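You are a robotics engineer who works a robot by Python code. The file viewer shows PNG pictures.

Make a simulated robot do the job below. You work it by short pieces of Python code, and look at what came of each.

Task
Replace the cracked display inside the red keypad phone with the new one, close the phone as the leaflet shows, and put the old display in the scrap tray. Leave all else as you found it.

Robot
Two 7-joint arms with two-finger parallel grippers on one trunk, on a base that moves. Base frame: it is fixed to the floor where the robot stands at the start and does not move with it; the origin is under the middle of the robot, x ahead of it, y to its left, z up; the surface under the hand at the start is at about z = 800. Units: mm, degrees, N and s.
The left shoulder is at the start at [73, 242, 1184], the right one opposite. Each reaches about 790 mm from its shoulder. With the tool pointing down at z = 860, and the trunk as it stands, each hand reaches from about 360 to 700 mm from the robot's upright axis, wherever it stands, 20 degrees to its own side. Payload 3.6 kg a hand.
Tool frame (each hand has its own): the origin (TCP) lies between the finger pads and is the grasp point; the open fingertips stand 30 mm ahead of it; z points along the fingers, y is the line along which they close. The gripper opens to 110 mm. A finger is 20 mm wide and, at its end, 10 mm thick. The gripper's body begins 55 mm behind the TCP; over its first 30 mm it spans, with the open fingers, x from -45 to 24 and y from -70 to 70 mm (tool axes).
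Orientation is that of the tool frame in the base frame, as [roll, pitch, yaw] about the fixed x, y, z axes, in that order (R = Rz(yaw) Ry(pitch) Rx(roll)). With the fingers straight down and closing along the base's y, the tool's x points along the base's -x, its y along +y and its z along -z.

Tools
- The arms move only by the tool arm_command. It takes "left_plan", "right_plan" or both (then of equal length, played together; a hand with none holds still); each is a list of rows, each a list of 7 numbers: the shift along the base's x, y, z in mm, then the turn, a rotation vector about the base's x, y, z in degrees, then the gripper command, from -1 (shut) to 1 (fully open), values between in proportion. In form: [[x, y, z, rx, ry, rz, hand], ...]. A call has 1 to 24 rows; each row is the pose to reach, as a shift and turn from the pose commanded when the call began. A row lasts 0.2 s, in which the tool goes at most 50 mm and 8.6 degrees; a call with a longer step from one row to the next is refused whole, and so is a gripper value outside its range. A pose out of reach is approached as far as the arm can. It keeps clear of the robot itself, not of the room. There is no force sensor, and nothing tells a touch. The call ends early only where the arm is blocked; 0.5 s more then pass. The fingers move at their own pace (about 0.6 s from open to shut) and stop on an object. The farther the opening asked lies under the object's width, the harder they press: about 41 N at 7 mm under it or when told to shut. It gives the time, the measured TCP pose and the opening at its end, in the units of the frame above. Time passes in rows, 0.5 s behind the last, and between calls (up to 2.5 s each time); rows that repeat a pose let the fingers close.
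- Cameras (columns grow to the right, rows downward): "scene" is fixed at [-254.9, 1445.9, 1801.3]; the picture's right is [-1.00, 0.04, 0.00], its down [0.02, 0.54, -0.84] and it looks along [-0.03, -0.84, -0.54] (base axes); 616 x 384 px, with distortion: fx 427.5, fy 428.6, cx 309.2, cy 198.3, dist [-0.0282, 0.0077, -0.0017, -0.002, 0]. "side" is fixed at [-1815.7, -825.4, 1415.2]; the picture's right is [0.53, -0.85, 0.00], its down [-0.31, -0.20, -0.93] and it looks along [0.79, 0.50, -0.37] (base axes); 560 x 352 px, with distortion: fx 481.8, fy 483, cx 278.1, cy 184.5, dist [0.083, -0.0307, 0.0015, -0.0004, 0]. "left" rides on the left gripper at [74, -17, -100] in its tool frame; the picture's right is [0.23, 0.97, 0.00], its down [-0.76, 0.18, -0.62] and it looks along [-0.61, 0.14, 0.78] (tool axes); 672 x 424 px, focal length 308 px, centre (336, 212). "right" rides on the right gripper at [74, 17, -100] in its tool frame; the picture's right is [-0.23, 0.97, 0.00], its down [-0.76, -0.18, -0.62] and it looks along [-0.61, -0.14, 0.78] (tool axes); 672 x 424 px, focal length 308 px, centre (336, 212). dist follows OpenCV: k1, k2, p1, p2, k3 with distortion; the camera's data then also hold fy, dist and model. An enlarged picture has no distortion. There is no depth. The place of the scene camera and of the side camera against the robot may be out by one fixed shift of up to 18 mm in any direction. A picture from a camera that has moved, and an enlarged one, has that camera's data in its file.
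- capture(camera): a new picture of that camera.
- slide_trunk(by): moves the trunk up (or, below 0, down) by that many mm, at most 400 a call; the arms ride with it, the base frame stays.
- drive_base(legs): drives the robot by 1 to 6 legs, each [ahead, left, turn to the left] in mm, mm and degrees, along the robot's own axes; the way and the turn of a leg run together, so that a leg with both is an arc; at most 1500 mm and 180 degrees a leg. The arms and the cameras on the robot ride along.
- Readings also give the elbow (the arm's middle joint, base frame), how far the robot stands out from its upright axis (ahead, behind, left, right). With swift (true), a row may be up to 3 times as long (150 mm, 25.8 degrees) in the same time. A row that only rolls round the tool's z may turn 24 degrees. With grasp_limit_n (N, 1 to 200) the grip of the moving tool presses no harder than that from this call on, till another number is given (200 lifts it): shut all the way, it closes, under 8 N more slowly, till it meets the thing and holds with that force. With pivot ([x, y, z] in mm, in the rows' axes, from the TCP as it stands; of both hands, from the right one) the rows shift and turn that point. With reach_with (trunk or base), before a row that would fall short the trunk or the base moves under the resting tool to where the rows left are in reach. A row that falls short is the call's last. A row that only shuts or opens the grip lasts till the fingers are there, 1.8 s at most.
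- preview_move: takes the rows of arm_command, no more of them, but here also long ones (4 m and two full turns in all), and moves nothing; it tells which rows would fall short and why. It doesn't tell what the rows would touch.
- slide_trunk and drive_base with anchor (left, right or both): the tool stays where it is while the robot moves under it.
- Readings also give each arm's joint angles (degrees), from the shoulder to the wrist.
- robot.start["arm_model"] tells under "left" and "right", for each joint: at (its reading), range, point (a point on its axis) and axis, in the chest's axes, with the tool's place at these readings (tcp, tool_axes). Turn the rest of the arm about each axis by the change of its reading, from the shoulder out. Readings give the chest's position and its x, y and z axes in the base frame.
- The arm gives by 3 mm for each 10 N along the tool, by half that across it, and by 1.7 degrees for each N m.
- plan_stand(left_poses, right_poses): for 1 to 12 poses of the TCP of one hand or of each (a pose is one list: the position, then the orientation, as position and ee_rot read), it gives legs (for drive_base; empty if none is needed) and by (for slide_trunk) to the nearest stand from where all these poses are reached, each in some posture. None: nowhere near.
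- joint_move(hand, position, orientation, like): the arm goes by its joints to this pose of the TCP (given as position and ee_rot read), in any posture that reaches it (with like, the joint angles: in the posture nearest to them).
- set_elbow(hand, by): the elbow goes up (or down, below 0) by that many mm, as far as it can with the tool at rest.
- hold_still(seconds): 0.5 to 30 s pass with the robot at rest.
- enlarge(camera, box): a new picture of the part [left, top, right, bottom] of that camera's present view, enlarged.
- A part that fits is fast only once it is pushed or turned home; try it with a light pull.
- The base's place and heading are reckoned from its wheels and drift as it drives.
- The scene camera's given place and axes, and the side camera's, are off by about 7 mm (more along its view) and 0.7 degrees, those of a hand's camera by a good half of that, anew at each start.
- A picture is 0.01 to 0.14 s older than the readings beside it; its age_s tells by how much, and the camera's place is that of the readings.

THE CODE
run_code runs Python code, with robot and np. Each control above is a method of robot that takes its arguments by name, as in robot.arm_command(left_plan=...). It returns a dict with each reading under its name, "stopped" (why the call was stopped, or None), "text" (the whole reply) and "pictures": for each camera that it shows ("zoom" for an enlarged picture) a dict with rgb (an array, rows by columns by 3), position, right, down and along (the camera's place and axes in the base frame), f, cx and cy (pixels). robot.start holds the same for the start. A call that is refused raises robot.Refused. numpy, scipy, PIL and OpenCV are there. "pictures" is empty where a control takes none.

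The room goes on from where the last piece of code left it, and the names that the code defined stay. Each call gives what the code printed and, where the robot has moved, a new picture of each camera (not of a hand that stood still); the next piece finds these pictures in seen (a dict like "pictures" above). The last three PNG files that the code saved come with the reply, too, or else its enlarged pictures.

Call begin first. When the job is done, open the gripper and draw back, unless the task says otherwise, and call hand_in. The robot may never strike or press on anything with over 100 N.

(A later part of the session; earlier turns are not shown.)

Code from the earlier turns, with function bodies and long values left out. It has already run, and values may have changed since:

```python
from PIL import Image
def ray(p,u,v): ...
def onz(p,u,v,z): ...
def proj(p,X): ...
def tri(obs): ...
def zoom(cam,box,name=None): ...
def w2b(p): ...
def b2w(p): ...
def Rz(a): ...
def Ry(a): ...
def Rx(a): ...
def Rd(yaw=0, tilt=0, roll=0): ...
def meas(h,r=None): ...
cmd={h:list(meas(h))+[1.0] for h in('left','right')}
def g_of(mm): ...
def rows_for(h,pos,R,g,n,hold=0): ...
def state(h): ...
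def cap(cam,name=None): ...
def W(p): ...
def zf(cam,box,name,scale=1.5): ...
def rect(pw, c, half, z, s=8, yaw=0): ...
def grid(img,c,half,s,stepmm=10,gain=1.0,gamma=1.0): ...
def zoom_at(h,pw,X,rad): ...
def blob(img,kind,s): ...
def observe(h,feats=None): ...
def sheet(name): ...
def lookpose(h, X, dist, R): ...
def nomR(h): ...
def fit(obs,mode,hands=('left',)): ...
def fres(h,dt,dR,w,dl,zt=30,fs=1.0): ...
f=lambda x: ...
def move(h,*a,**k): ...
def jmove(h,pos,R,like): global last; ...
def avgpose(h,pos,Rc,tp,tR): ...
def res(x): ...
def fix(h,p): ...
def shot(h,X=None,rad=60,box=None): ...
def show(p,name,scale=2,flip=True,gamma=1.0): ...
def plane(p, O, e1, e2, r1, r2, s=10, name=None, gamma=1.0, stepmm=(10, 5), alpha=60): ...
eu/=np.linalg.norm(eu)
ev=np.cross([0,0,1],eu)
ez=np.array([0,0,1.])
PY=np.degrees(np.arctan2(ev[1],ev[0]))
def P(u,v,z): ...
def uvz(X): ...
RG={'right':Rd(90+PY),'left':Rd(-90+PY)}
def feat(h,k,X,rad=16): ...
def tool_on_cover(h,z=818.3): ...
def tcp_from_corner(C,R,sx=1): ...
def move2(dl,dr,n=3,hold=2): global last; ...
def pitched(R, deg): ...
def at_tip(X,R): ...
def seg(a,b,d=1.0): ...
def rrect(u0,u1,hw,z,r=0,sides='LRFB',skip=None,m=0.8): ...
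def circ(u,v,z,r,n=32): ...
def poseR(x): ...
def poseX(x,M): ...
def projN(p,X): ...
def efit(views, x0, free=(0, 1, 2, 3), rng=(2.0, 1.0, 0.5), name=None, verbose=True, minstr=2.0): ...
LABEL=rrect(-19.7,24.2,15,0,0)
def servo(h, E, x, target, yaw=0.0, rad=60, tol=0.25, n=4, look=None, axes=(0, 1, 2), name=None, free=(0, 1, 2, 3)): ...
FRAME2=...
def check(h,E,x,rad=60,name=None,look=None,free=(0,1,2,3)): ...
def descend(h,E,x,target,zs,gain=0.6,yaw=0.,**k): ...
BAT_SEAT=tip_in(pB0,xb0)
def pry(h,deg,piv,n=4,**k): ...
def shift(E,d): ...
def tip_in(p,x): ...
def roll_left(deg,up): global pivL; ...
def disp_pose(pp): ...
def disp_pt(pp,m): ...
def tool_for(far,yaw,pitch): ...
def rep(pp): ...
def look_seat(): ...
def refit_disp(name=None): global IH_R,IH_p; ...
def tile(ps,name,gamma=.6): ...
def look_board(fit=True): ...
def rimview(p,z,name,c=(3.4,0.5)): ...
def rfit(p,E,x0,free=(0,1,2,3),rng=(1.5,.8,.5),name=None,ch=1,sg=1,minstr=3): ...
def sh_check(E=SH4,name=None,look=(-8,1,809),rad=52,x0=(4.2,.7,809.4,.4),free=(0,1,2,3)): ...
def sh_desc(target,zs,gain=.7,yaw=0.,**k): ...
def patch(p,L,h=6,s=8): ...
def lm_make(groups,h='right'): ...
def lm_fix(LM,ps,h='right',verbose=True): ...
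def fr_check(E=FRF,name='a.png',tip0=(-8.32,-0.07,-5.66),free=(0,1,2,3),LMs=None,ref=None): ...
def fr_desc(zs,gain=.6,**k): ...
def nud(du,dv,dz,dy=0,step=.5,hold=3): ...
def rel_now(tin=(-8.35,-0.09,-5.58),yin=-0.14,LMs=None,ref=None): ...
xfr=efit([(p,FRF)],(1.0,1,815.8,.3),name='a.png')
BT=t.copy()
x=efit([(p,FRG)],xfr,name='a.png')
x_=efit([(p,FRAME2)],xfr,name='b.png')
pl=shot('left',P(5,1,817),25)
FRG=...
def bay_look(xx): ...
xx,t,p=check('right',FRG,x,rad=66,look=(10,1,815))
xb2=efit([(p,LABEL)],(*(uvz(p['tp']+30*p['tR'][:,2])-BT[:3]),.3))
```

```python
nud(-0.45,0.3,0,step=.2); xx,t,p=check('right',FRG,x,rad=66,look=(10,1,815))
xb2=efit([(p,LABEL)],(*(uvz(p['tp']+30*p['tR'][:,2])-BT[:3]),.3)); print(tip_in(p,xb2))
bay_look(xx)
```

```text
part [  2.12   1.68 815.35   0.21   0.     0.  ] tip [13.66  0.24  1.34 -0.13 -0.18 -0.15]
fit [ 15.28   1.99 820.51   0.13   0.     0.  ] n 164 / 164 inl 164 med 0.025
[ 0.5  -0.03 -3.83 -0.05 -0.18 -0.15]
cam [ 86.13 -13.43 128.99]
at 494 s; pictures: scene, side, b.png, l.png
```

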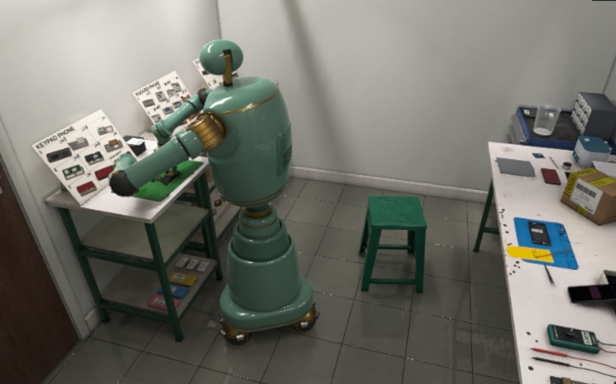

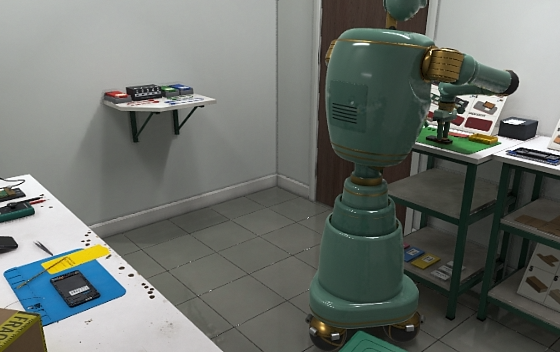

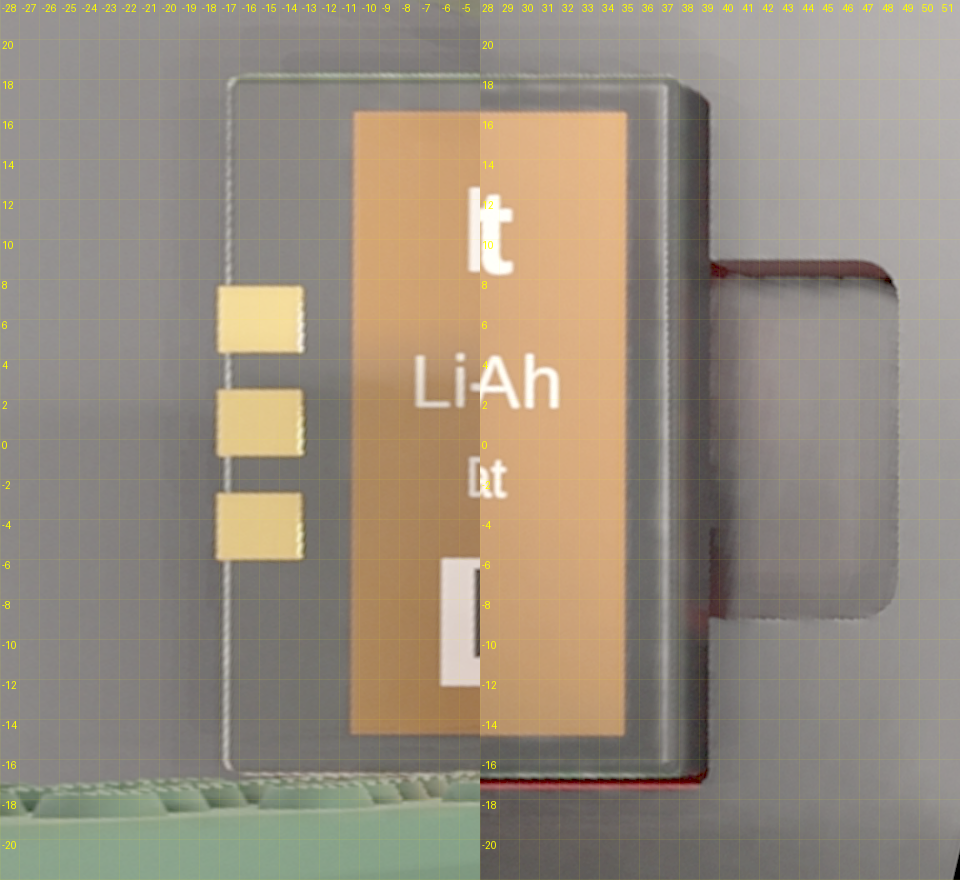

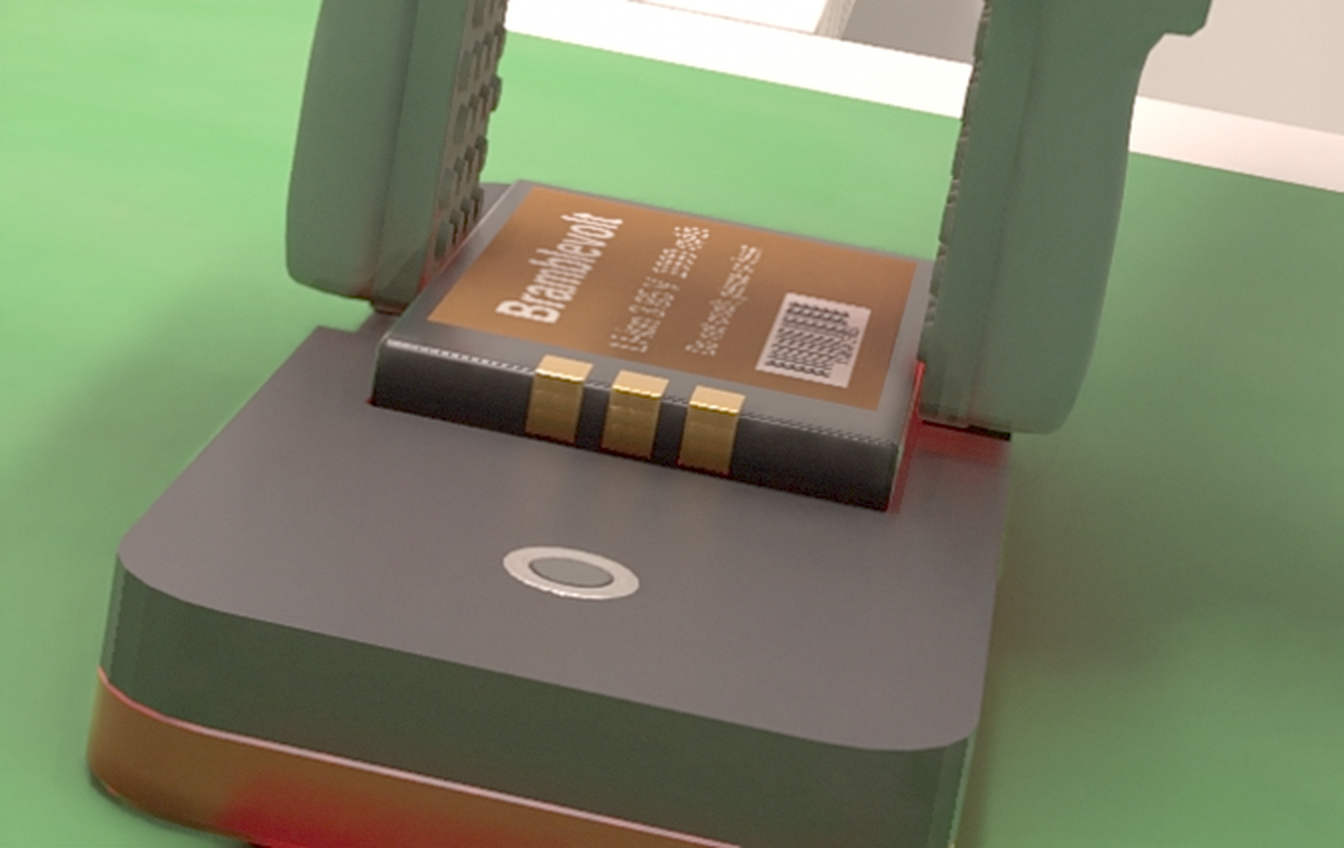

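```python
def bat_chk():
    xx,t,p=check('right',FRG,x,rad=66,look=(10,1,815))
    xb2=efit([(p,LABEL)],(*(uvz(p['tp']+30*p['tR'][:,2])-BT[:3]),.3),verbose=False,free=(0,1,2,3,4,5)); print('    in hand',tip_in(p,xb2), 'cmd z',round(cmd['right'][0][2],2))
    return xx,t,p
xx,t,p=bat_chk()
for z in (0.2,-1.3,-2.7):
    t0=t[2]
    nud(np.clip((13.25-t[0])*.35,-.3,.3),np.clip((-.15-t[1])*.35,-.3,.3),max(z-t[2],-1.6)); xx,t,p=bat_chk()
    if t0-t[2]<.4: print('not following'); break
bay_look(xx)
```

```text
part [  2.12   1.68 815.33   0.22   0.     0.  ] tip [13.67  0.23  1.35 -0.14 -0.18 -0.15]
    in hand [ 0.55 -0.01 -3.75 -0.12 -0.05  0.19] cmd z 846.77
  part [  0.58   2.11 815.53   0.18   0.     0.  ] tip [13.42 -0.21  0.06 -0.08 -0.19 -0.11]
    in hand [ 0.58 -0.04 -3.68 -0.12  0.04  0.21] cmd z 845.62
  part [  2.87   2.04 818.88   0.23   0.     0.  ] tip [10.58  0.33 -4.34 -0.17 -0.19 -0.1 ]
    in hand [ 0.57 -0.01 -3.76 -0.14 -0.04  0.29] cmd z 844.25
  part [  1.3    2.68 815.9    0.21   0.     0.  ] tip [13.71 -0.44 -0.65 -0.11 -0.18 -0.09]
    in hand [ 0.6  -0.03 -3.67 -0.12  0.03  0.28] cmd z 845.89
not following
cam [ 86.2  -14.22 126.98]
at 499 s; pictures: scene, side, b.png, l.png
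```

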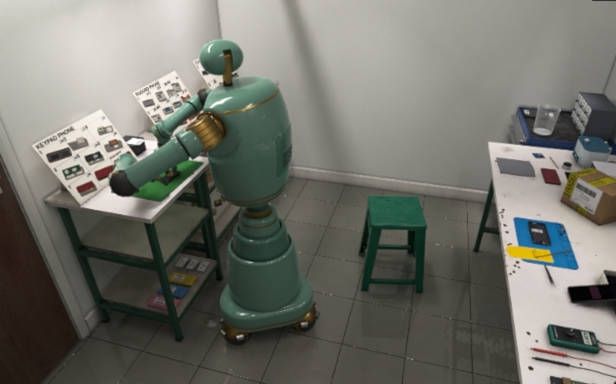

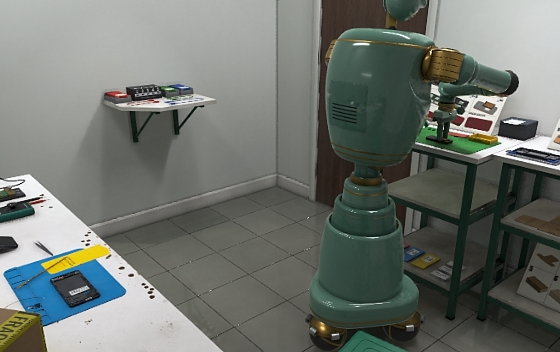

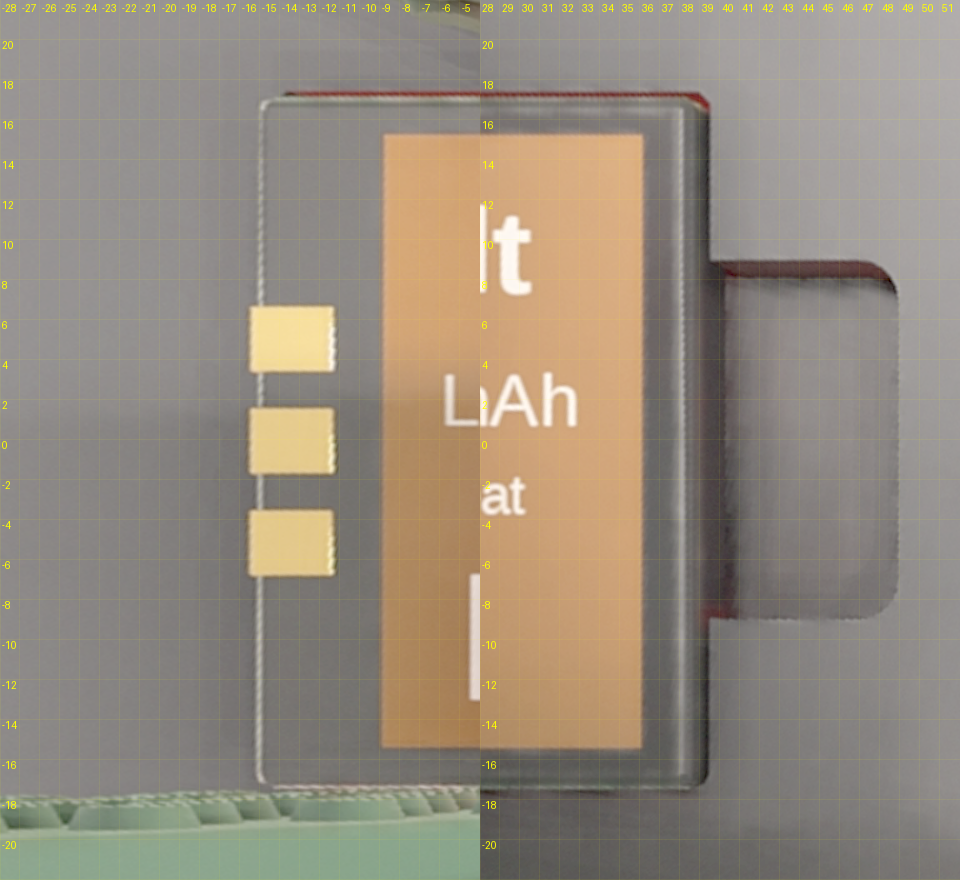

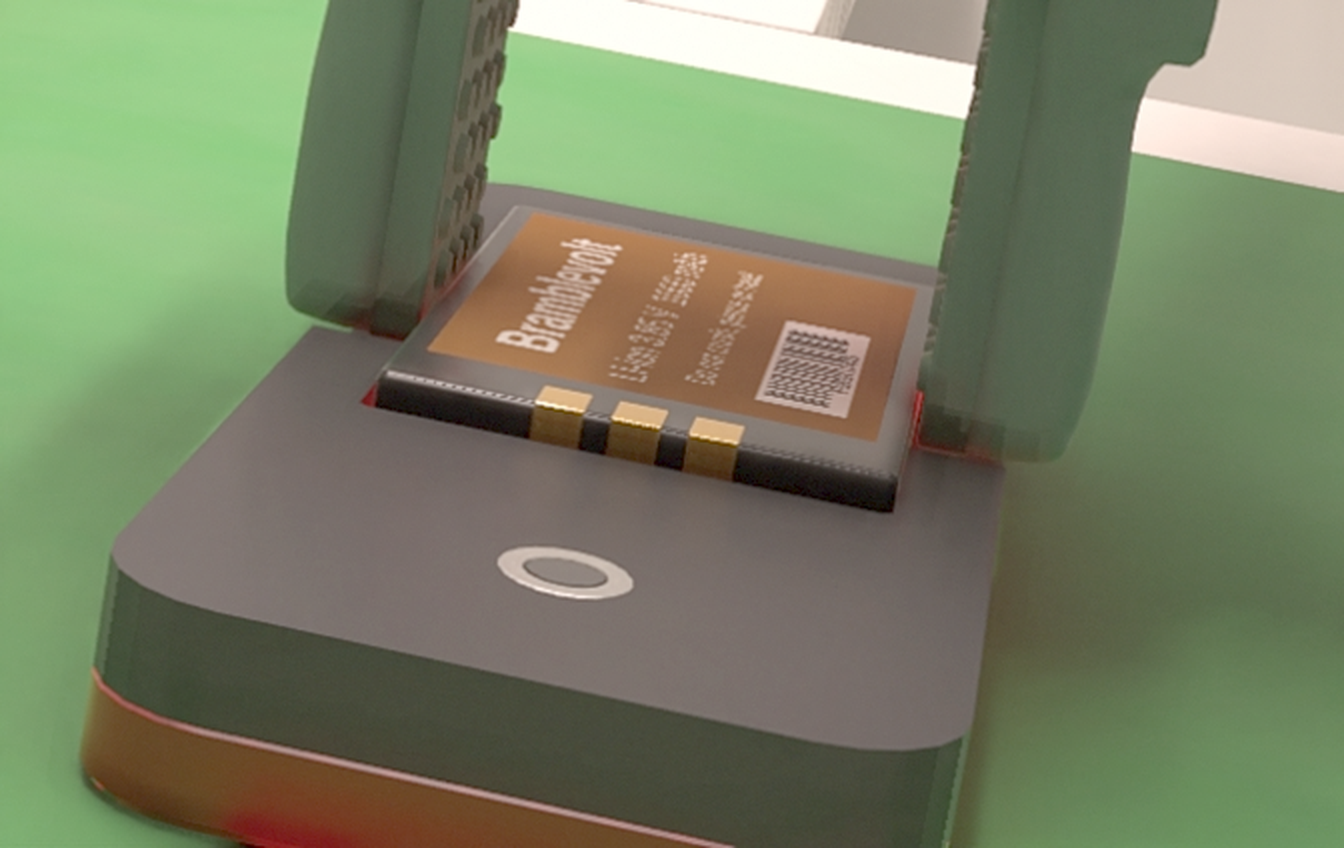

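```python
nud(-0.35,0.1,-2.2); xx,t,p=bat_chk()
nud(0,0,-1.4); xx,t,p=bat_chk()
bay_look(xx)
```

```text
part [  1.68   2.21 815.34   0.21   0.     0.  ] tip [13.7  -0.42 -1.83 -0.13 -0.2  -0.18]
    in hand [ 0.58 -0.01 -3.69 -0.1  -0.    0.2 ] cmd z 843.69
  part [  0.62   1.96 814.69   0.19   0.     0.  ] tip [13.09 -0.46 -3.01 -0.11 -0.19 -0.14]
    in hand [ 0.6  -0.02 -3.66 -0.11  0.06  0.19] cmd z 842.29
cam [ 85.59 -14.14 124.63]
at 502 s; pictures: scene, side, b.png, l.png
```

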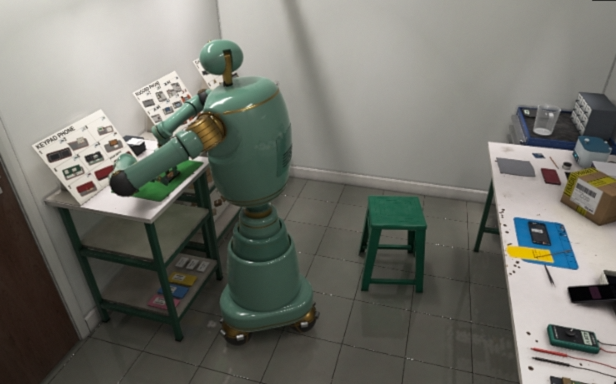

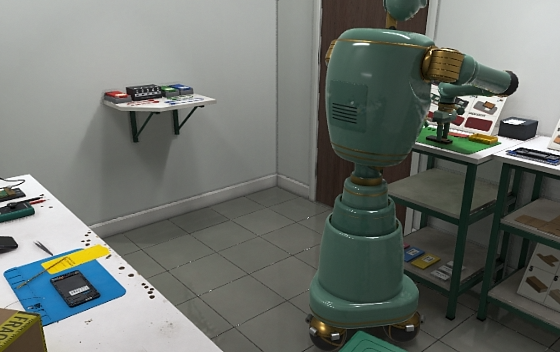

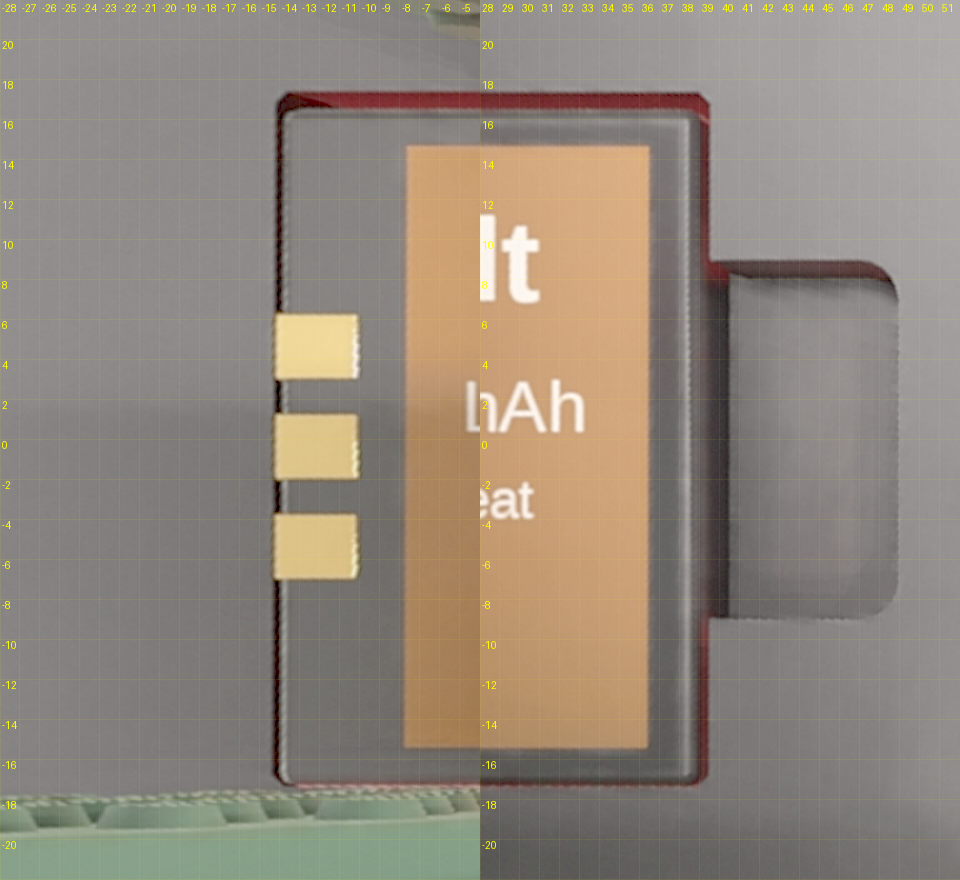

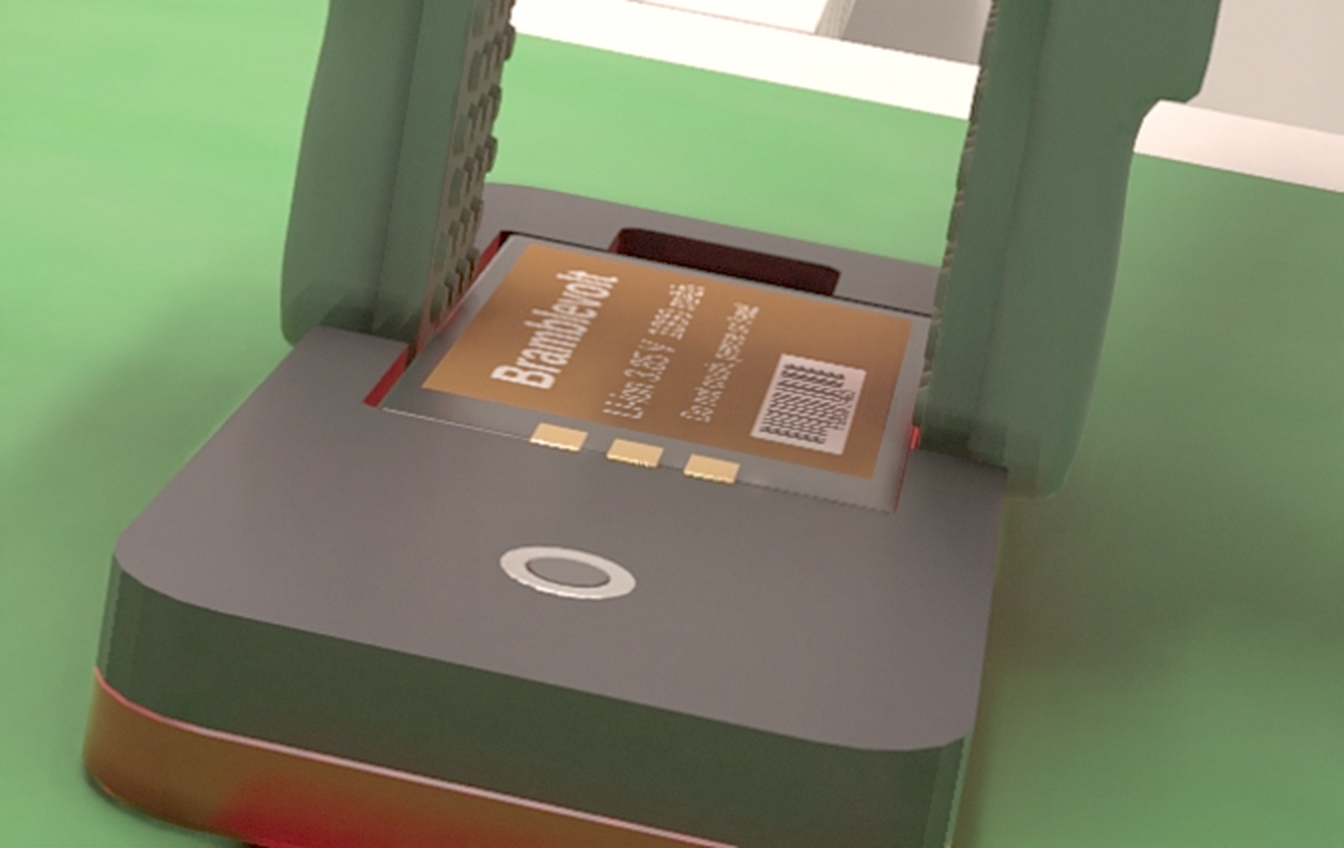

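```python
nud(0,0.15,-1.0); xx,t,p=bat_chk()
move('right',gap=41,hold=7,quiet=True)
move('right',d=8*ez,step=1.5,quiet=True); move('right',P(14.5,2,856),gap=58,step=4,hold=5,quiet=True)
p=shot('right',P(10,1,815),66)
FRH=seg((-56,-14,0),(-56,14,0),.6)+seg((56,-14,0),(56,14,0),.6)+seg((-46,24,0),(0,24,0))+seg((-46,-24,0),(0,-24,0))+seg((26,24,0),(46,24,0),.6)+seg((26,-24,0),(46,-24,0),.6)
xfr=efit([(p,FRH)],(1.3,2.1,815.6,.2),name='a.png',rng=(1.2,.7,.4))
xb2=efit([(p,LABEL)],(14,2,816,.2)); print('label rel frame',xb2[:4]-xfr[:4],' originally',np.array(BAT_SEAT[:3])-np.array([.93,-.04,-4.43]))
pl=shot('left',P(-5,1,815),22); show(pl,'l.png',2,gamma=.55)
```

```text
part [  1.81   2.32 815.56   0.21   0.     0.  ] tip [13.05  0.26 -3.35 -0.11 -0.2  -0.1 ]
    in hand [ 0.58 -0.01 -3.74 -0.14  0.01  0.28] cmd z 841.29
fit [  0.73   2.99 816.24   0.25   0.     0.  ] n 250 / 250 inl 250 med 0.022
fit [ 13.3    3.3  816.94   0.21   0.     0.  ] n 164 / 164 inl 164 med 0.024
label rel frame [12.57  0.31  0.7  -0.04]  originally [12.36 -0.21  0.17]
at 508 s; pictures: scene, right, side, a.png, l.png
```

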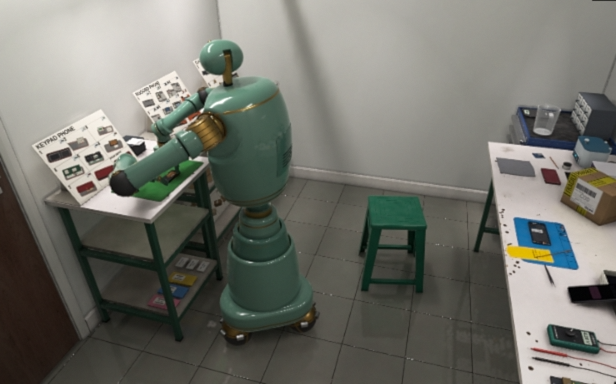

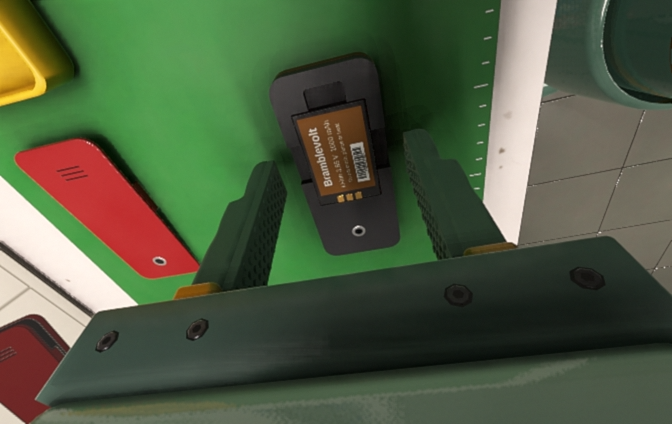

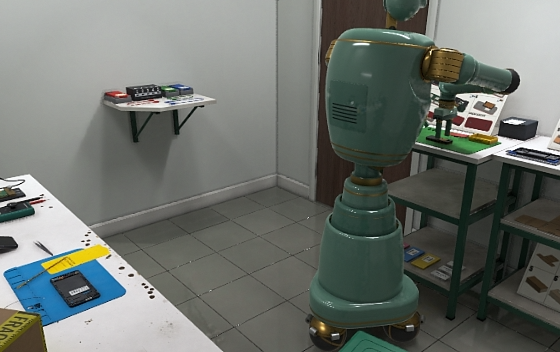

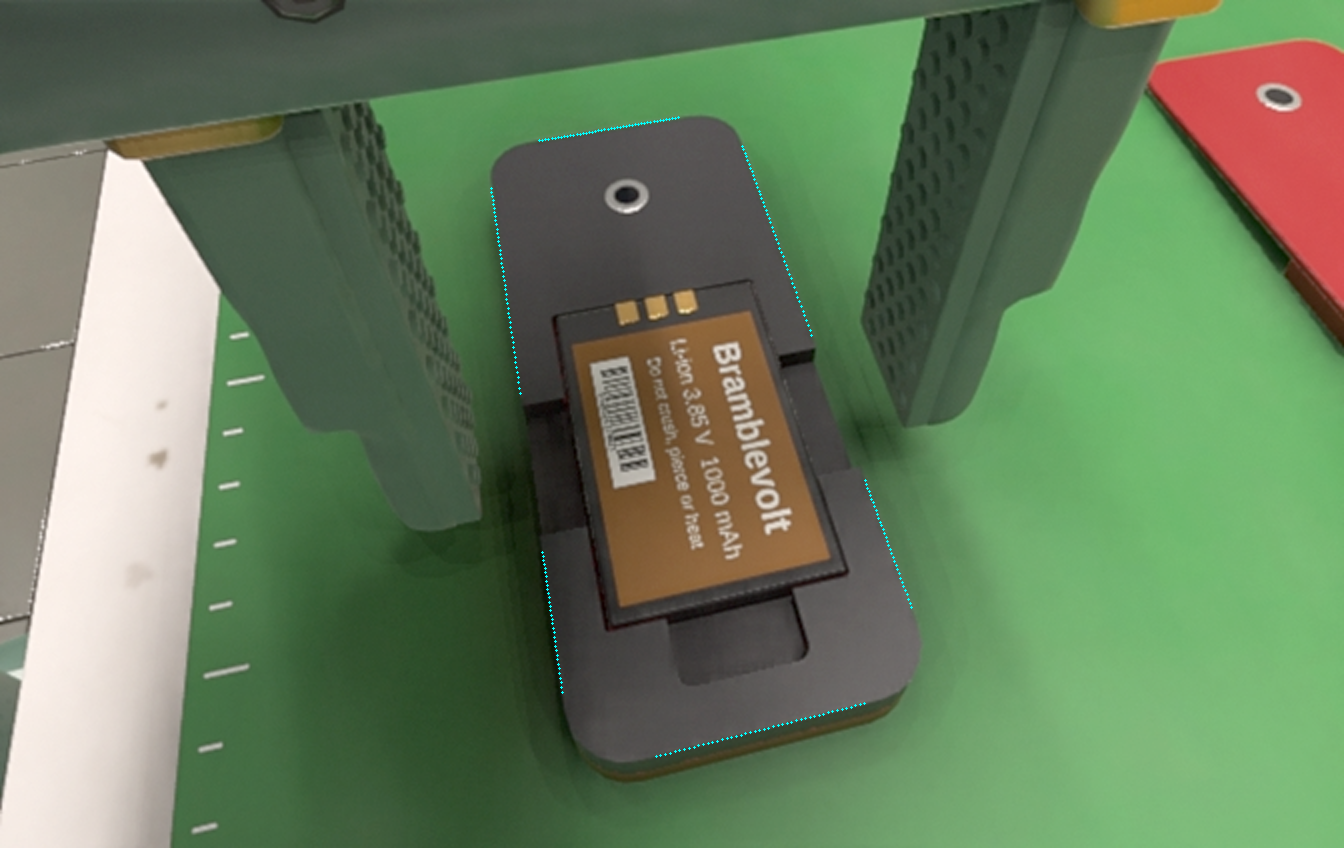

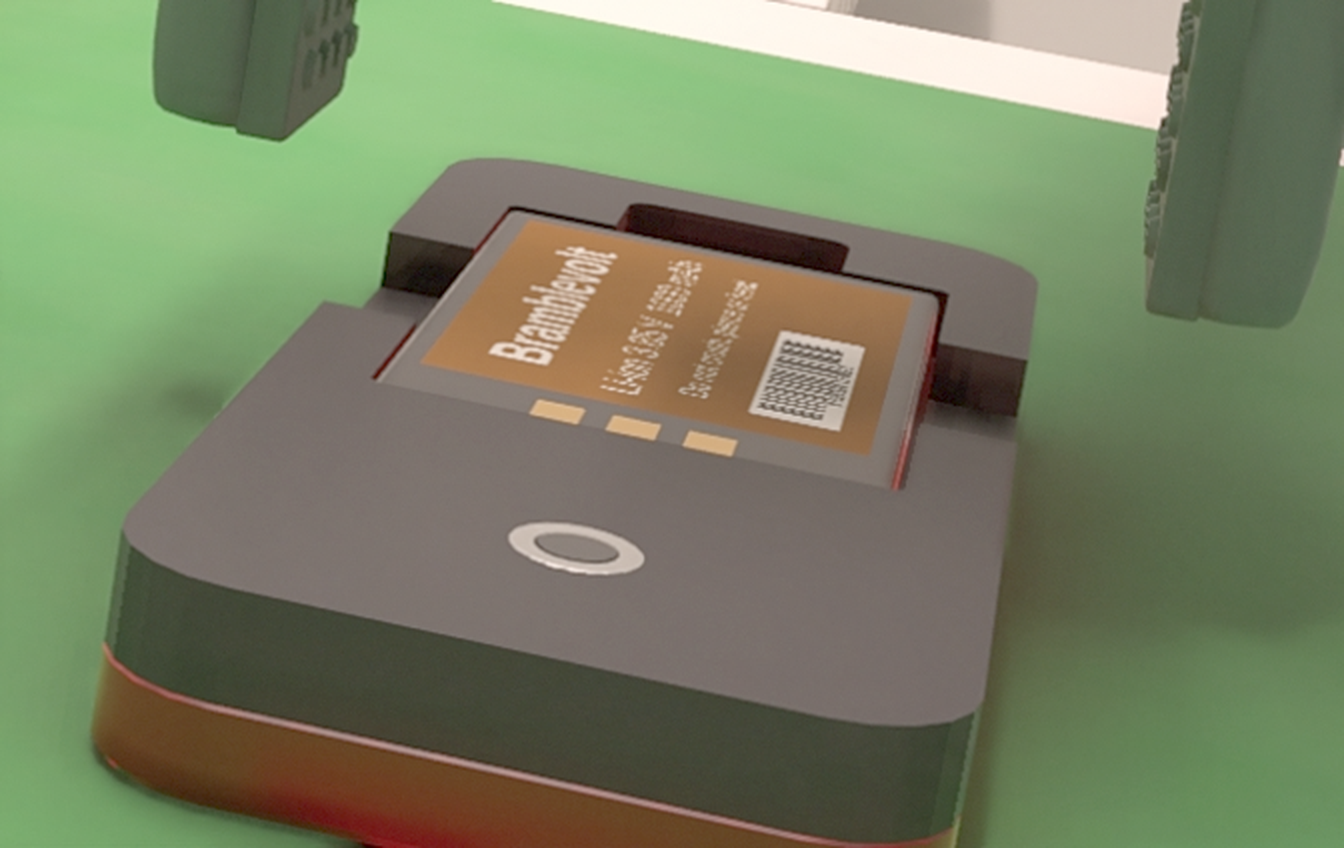

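```python
move('right',P(14.5,2.3,846.5),step=4,hold=3,quiet=True)
p=shot('right',P(10,1,815),66)
XFR=efit([(p,FRH)],xfr,name='a.png',rng=(1.2,.7,.4)); print(tip_in(p,XFR))
XFR_r=rfit(p,[e for e in FRH if e[0][0]<55],XFR)
pW=shot('right')
plane(pW,P(0,0,803),eu,ev,(-90,130),(-100,200),s=3.3,name='c.png',gamma=.7,stepmm=(20,20),alpha=25)
pt=shot('right',P(85,115,815),35); show(pt,'b.png',1.5)
```

```text
fit [  1.91   1.91 816.13   0.25   0.     0.  ] n 248 / 250 inl 244 med 0.022
[13.39  0.19  1.15 -0.15 -0.19 -0.21]
rfit [  1.85   1.93 816.01   0.27   0.     0.  ] n 171 / 204 inl 168 med 0.034
at 509 s; pictures: scene, right, side, a.png, c.png, b.png
```

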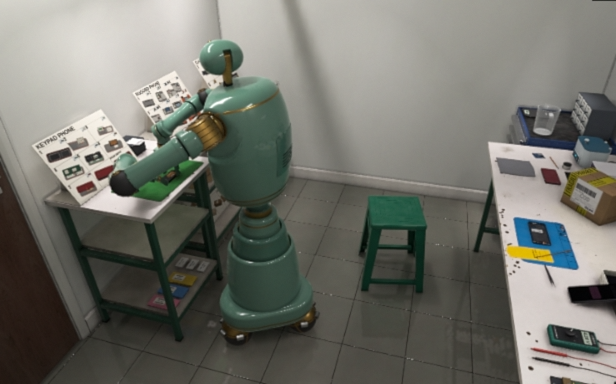

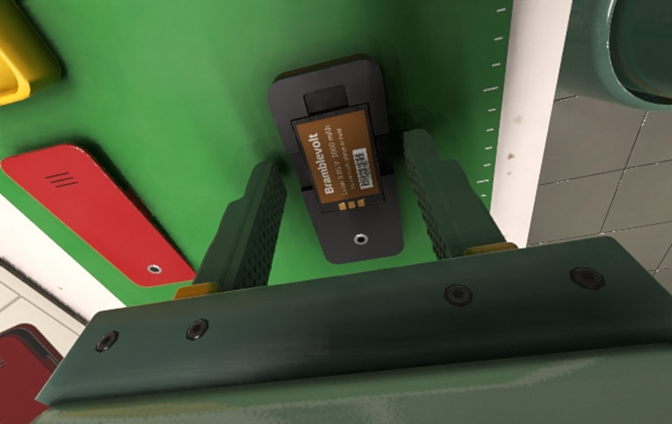

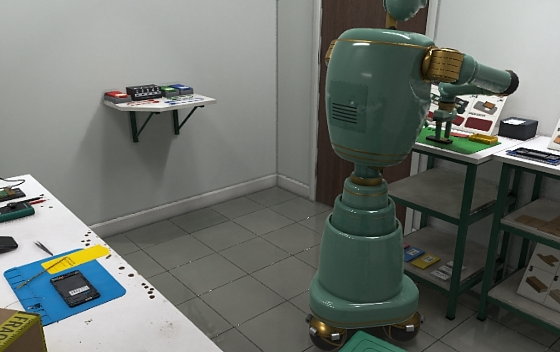

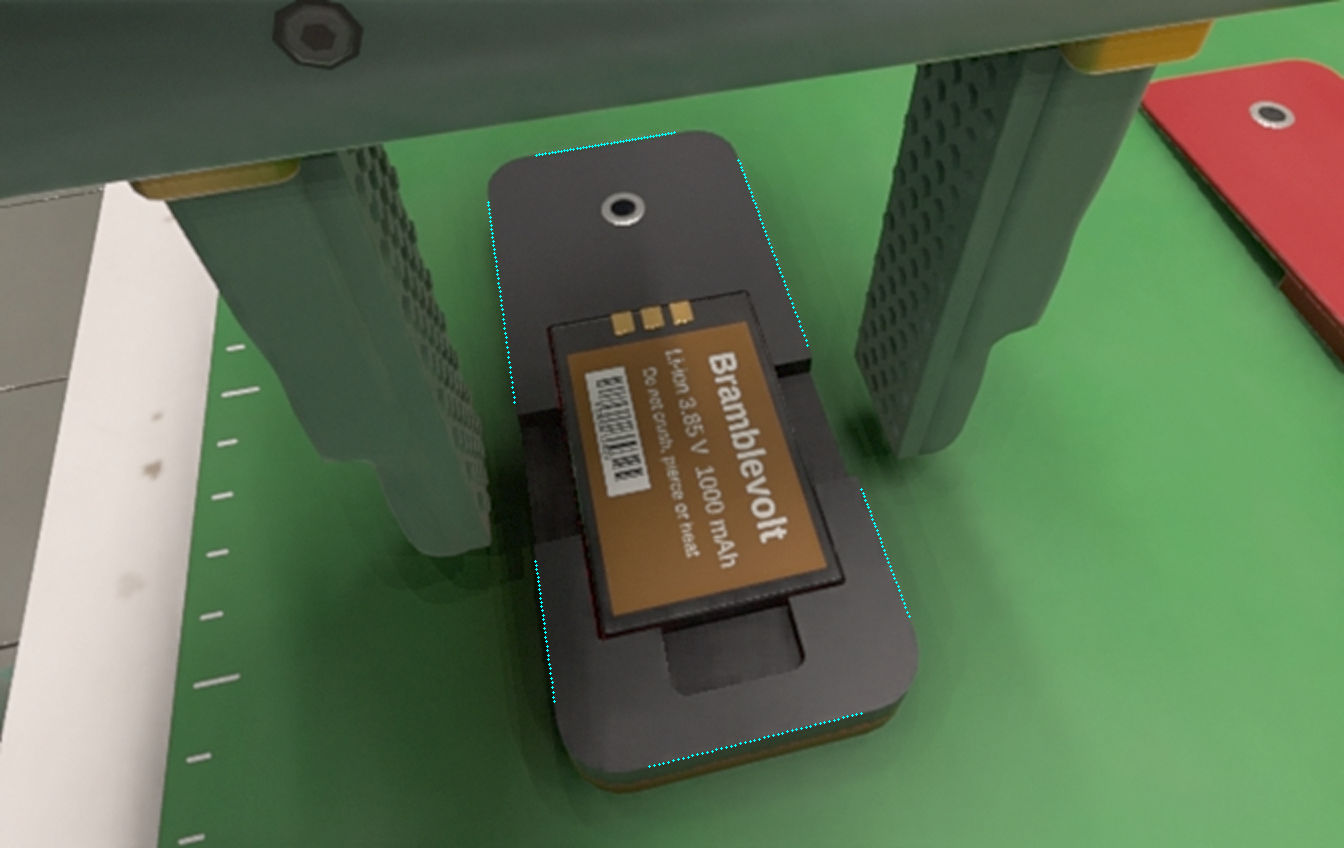

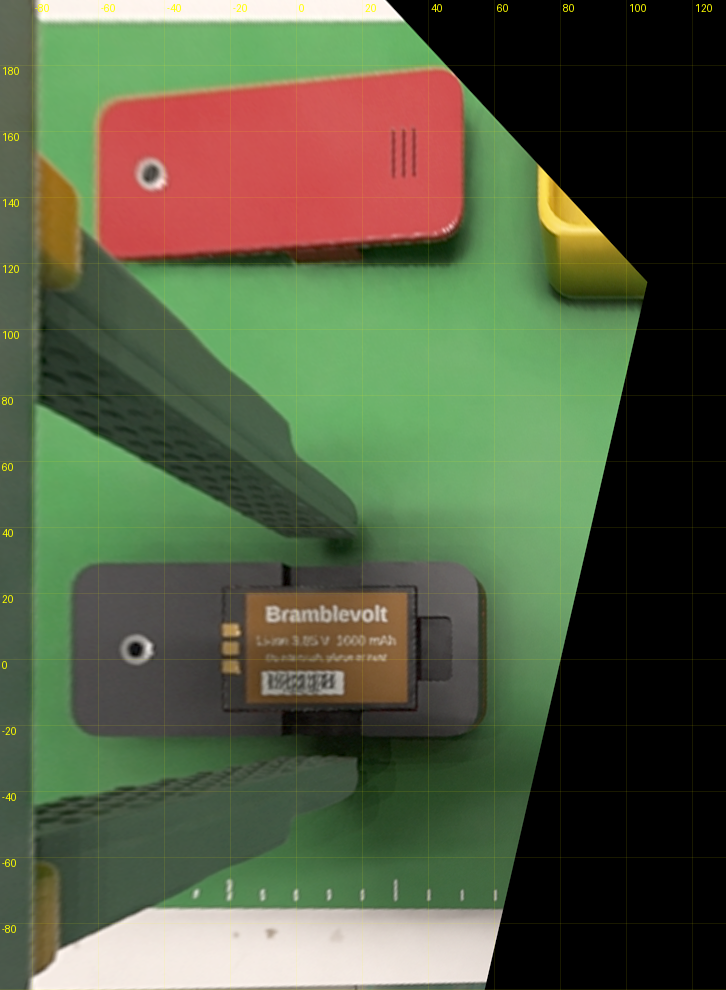

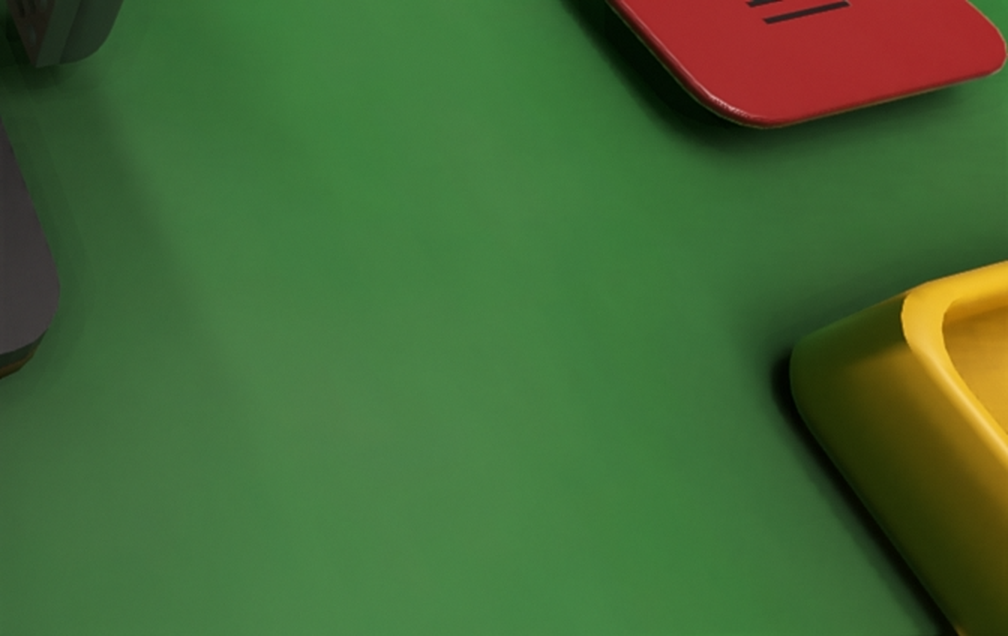

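```python
ticks=[(u,-71,803) for u in(-10.5,-.5,9.5,19.5,29.5,39.5,49.5)]
LM2=lm_make([((20,-71,803),45,ticks),((85,115,815),35,[(78.6,110.7,823),(79,112,803)])])
q,=lm_fix(LM2,[p])
Rc=pitched(RG['right'],4.4)
move('right',d=18*ez,step=6,quiet=True)
move('right',at_tip(P(9.5,143,828),Rc),Rc,step=25,hold=3)
p=shot('right',P(5,143,809),66)
COV=seg((-56,-14,-.5),(-56,14,-.5),.6)+seg((56,-14,-.5),(56,14,-.5),.6)+seg((-46,24,-.5),(-2,24,-.5))+seg((-46,-24,-.5),(-20,-24,-.5))+seg((26,24,-.5),(46,24,-.5),.6)+seg((26,-24,-.5),(46,-24,-.5),.6)
xc=rfit(p,COV,(-3.2,143,809.6,0,4.4,0),free=(0,1,2,3),rng=(2.5,1.5,.8),name='a.png'); print(tip_in(p,xc))
xc6=rfit(p,COV,xc,free=(0,1,2,3,4,5),rng=(.8,.5),name='a.png'); print(tip_in(p,xc6))
R=poseR(xc); plane(p,P(*xc[:3]),R[:,0],R[:,1],(-62,62),(-28,28),s=10,name='b.png',gamma=.8,stepmm=(5,5),alpha=30)
```

```text
lm n 9 corr [ 0.01 -0.    0.    0.    0.    0.  ] rms 0.001
right W [592.21 -46.68 856.3 ] err [ 0.37 -0.91 -1.61] roterr [-0.   -0.1  -0.01] gap 58.1 q [84.3, -0.3, -91.5, 45.2, 108.0, -98.8, -11.2]
rfit [ -3.57 143.55 809.45  -0.21   4.4    0.  ] n 228 / 228 inl 170 med 0.053
[14.87 -0.46 15.9   0.17 -0.03  0.12]
rfit [ -3.8  143.79 808.58  -0.1    3.79  -0.35] n 228 / 228 inl 228 med 0.031
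[14.99 -0.82 16.91  0.06  0.58  0.47]
at 512 s; pictures: scene, right, side, a.png, b.png
```

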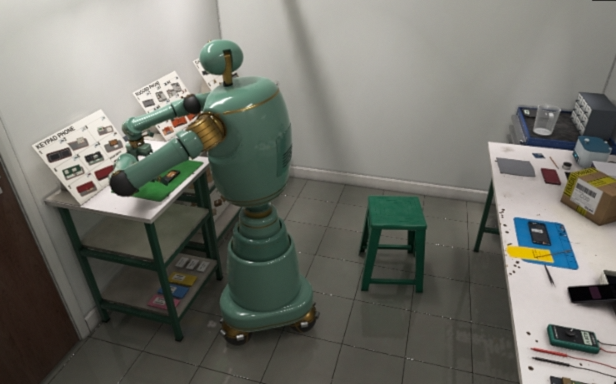

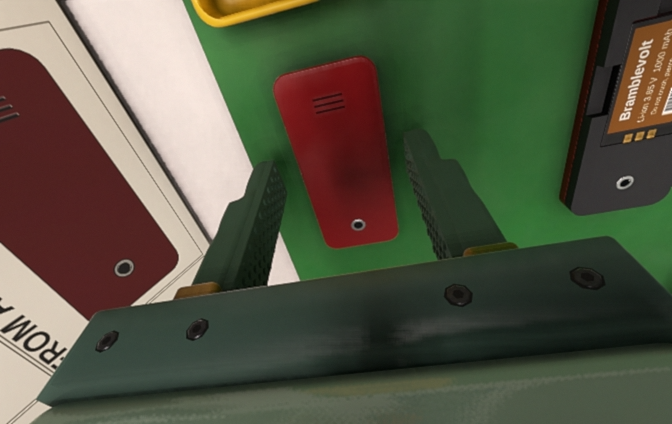

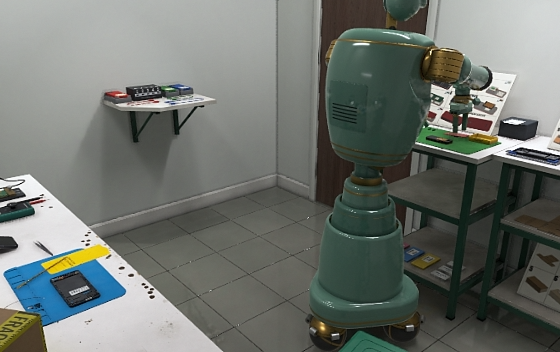

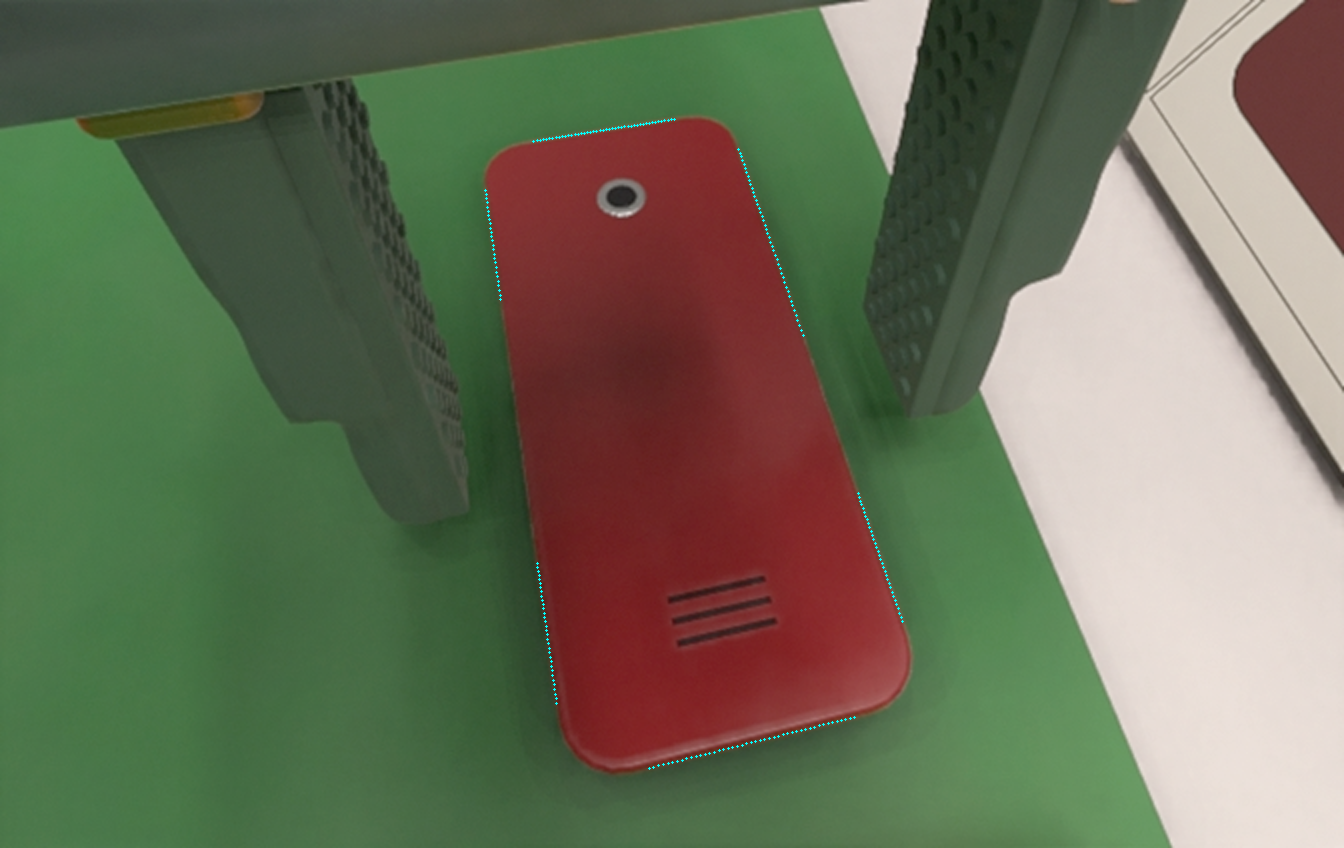

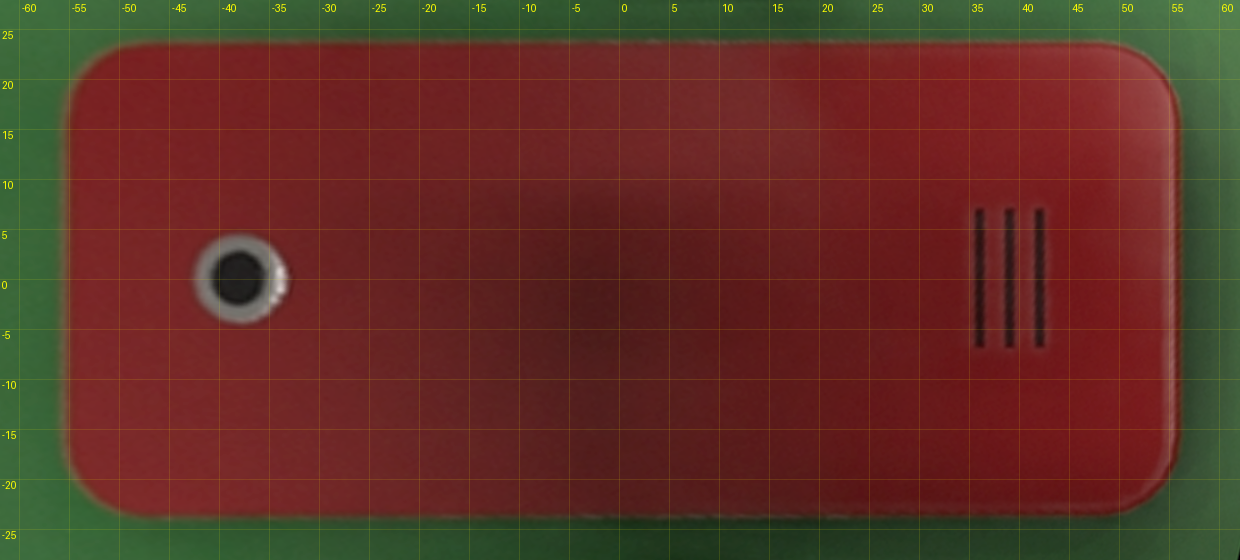

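```python
COV=seg((-56,-14,-.8),(-56,14,-.8),.6)+seg((56,-14,-2.4),(56,14,-2.4),.6)+seg((-46,24,-1),(-8,24,-1))+seg((-46,-24,-1.5),(-30,-24,-1.5),.7)+seg((26,24,-1),(46,24,-1),.6)+seg((27,-24,-1.5),(46,-24,-1.5),.6)
def cov_chk(x0,free=(0,1,2,3),name=None,look=(5,143,809),rng=(2,1,.5)):
    p=shot('right',P(*look),66); x=rfit(p,COV,x0,free=free,rng=rng,name=name); t=tip_in(p,x); print('  tip',t); return x,t,p
x,t,p=cov_chk(xc); x6,t6,_=cov_chk(x,free=(0,1,2,3,4,5),rng=(.8,.5))
for z in (7,1,-3.9):
    e=np.array([(13.0-t[0])*.6,(0-t[1])*.6,z-t[2]])
    move('right',R=Rz(-t[3]*.6)@cmd['right'][1],d=poseR(x)@e,hold=3,step=1.5,quiet=True)
    x,t,p=cov_chk(xc,name='a.png')
x6,t6,_=cov_chk(x,free=(0,1,2,3,4,5),rng=(.8,.5))
zoom('side',[425,112,463,136],'s.png')
```

```text
rfit [ -4.   143.72 809.26  -0.18   4.4    0.  ] n 216 / 216 inl 216 med 0.04
  tip [15.32 -0.63 16.06  0.14 -0.03  0.12]
rfit [ -4.05 143.78 809.02  -0.15   4.17  -0.26] n 216 / 216 inl 216 med 0.022
  tip [15.33 -0.78 16.36  0.11  0.2   0.38]
rfit [ -4.79 143.51 809.44  -0.14   4.4    0.  ] n 216 / 216 inl 216 med 0.05
  tip [13.16 -0.28  7.21  0.12 -0.06  0.17]
rfit [ -3.62 143.95 810.61  -0.07   4.4    0.  ] n 216 / 216 inl 215 med 0.051
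  tip [13.16 -0.17  1.26 -0.33 -0.06  0.1 ]
rfit [ -3.62 143.41 810.34  -0.04   4.4    0.  ] n 216 / 216 inl 216 med 0.053
  tip [13.06  0.21 -3.15  0.16 -0.05  0.02]
rfit [ -3.69 143.48 810.06  -0.     4.13  -0.31] n 216 / 216 inl 216 med 0.023
  tip [13.17  0.15 -2.81  0.13  0.22  0.32]
at 517 s; pictures: scene, right, side, a.png, s.png
```

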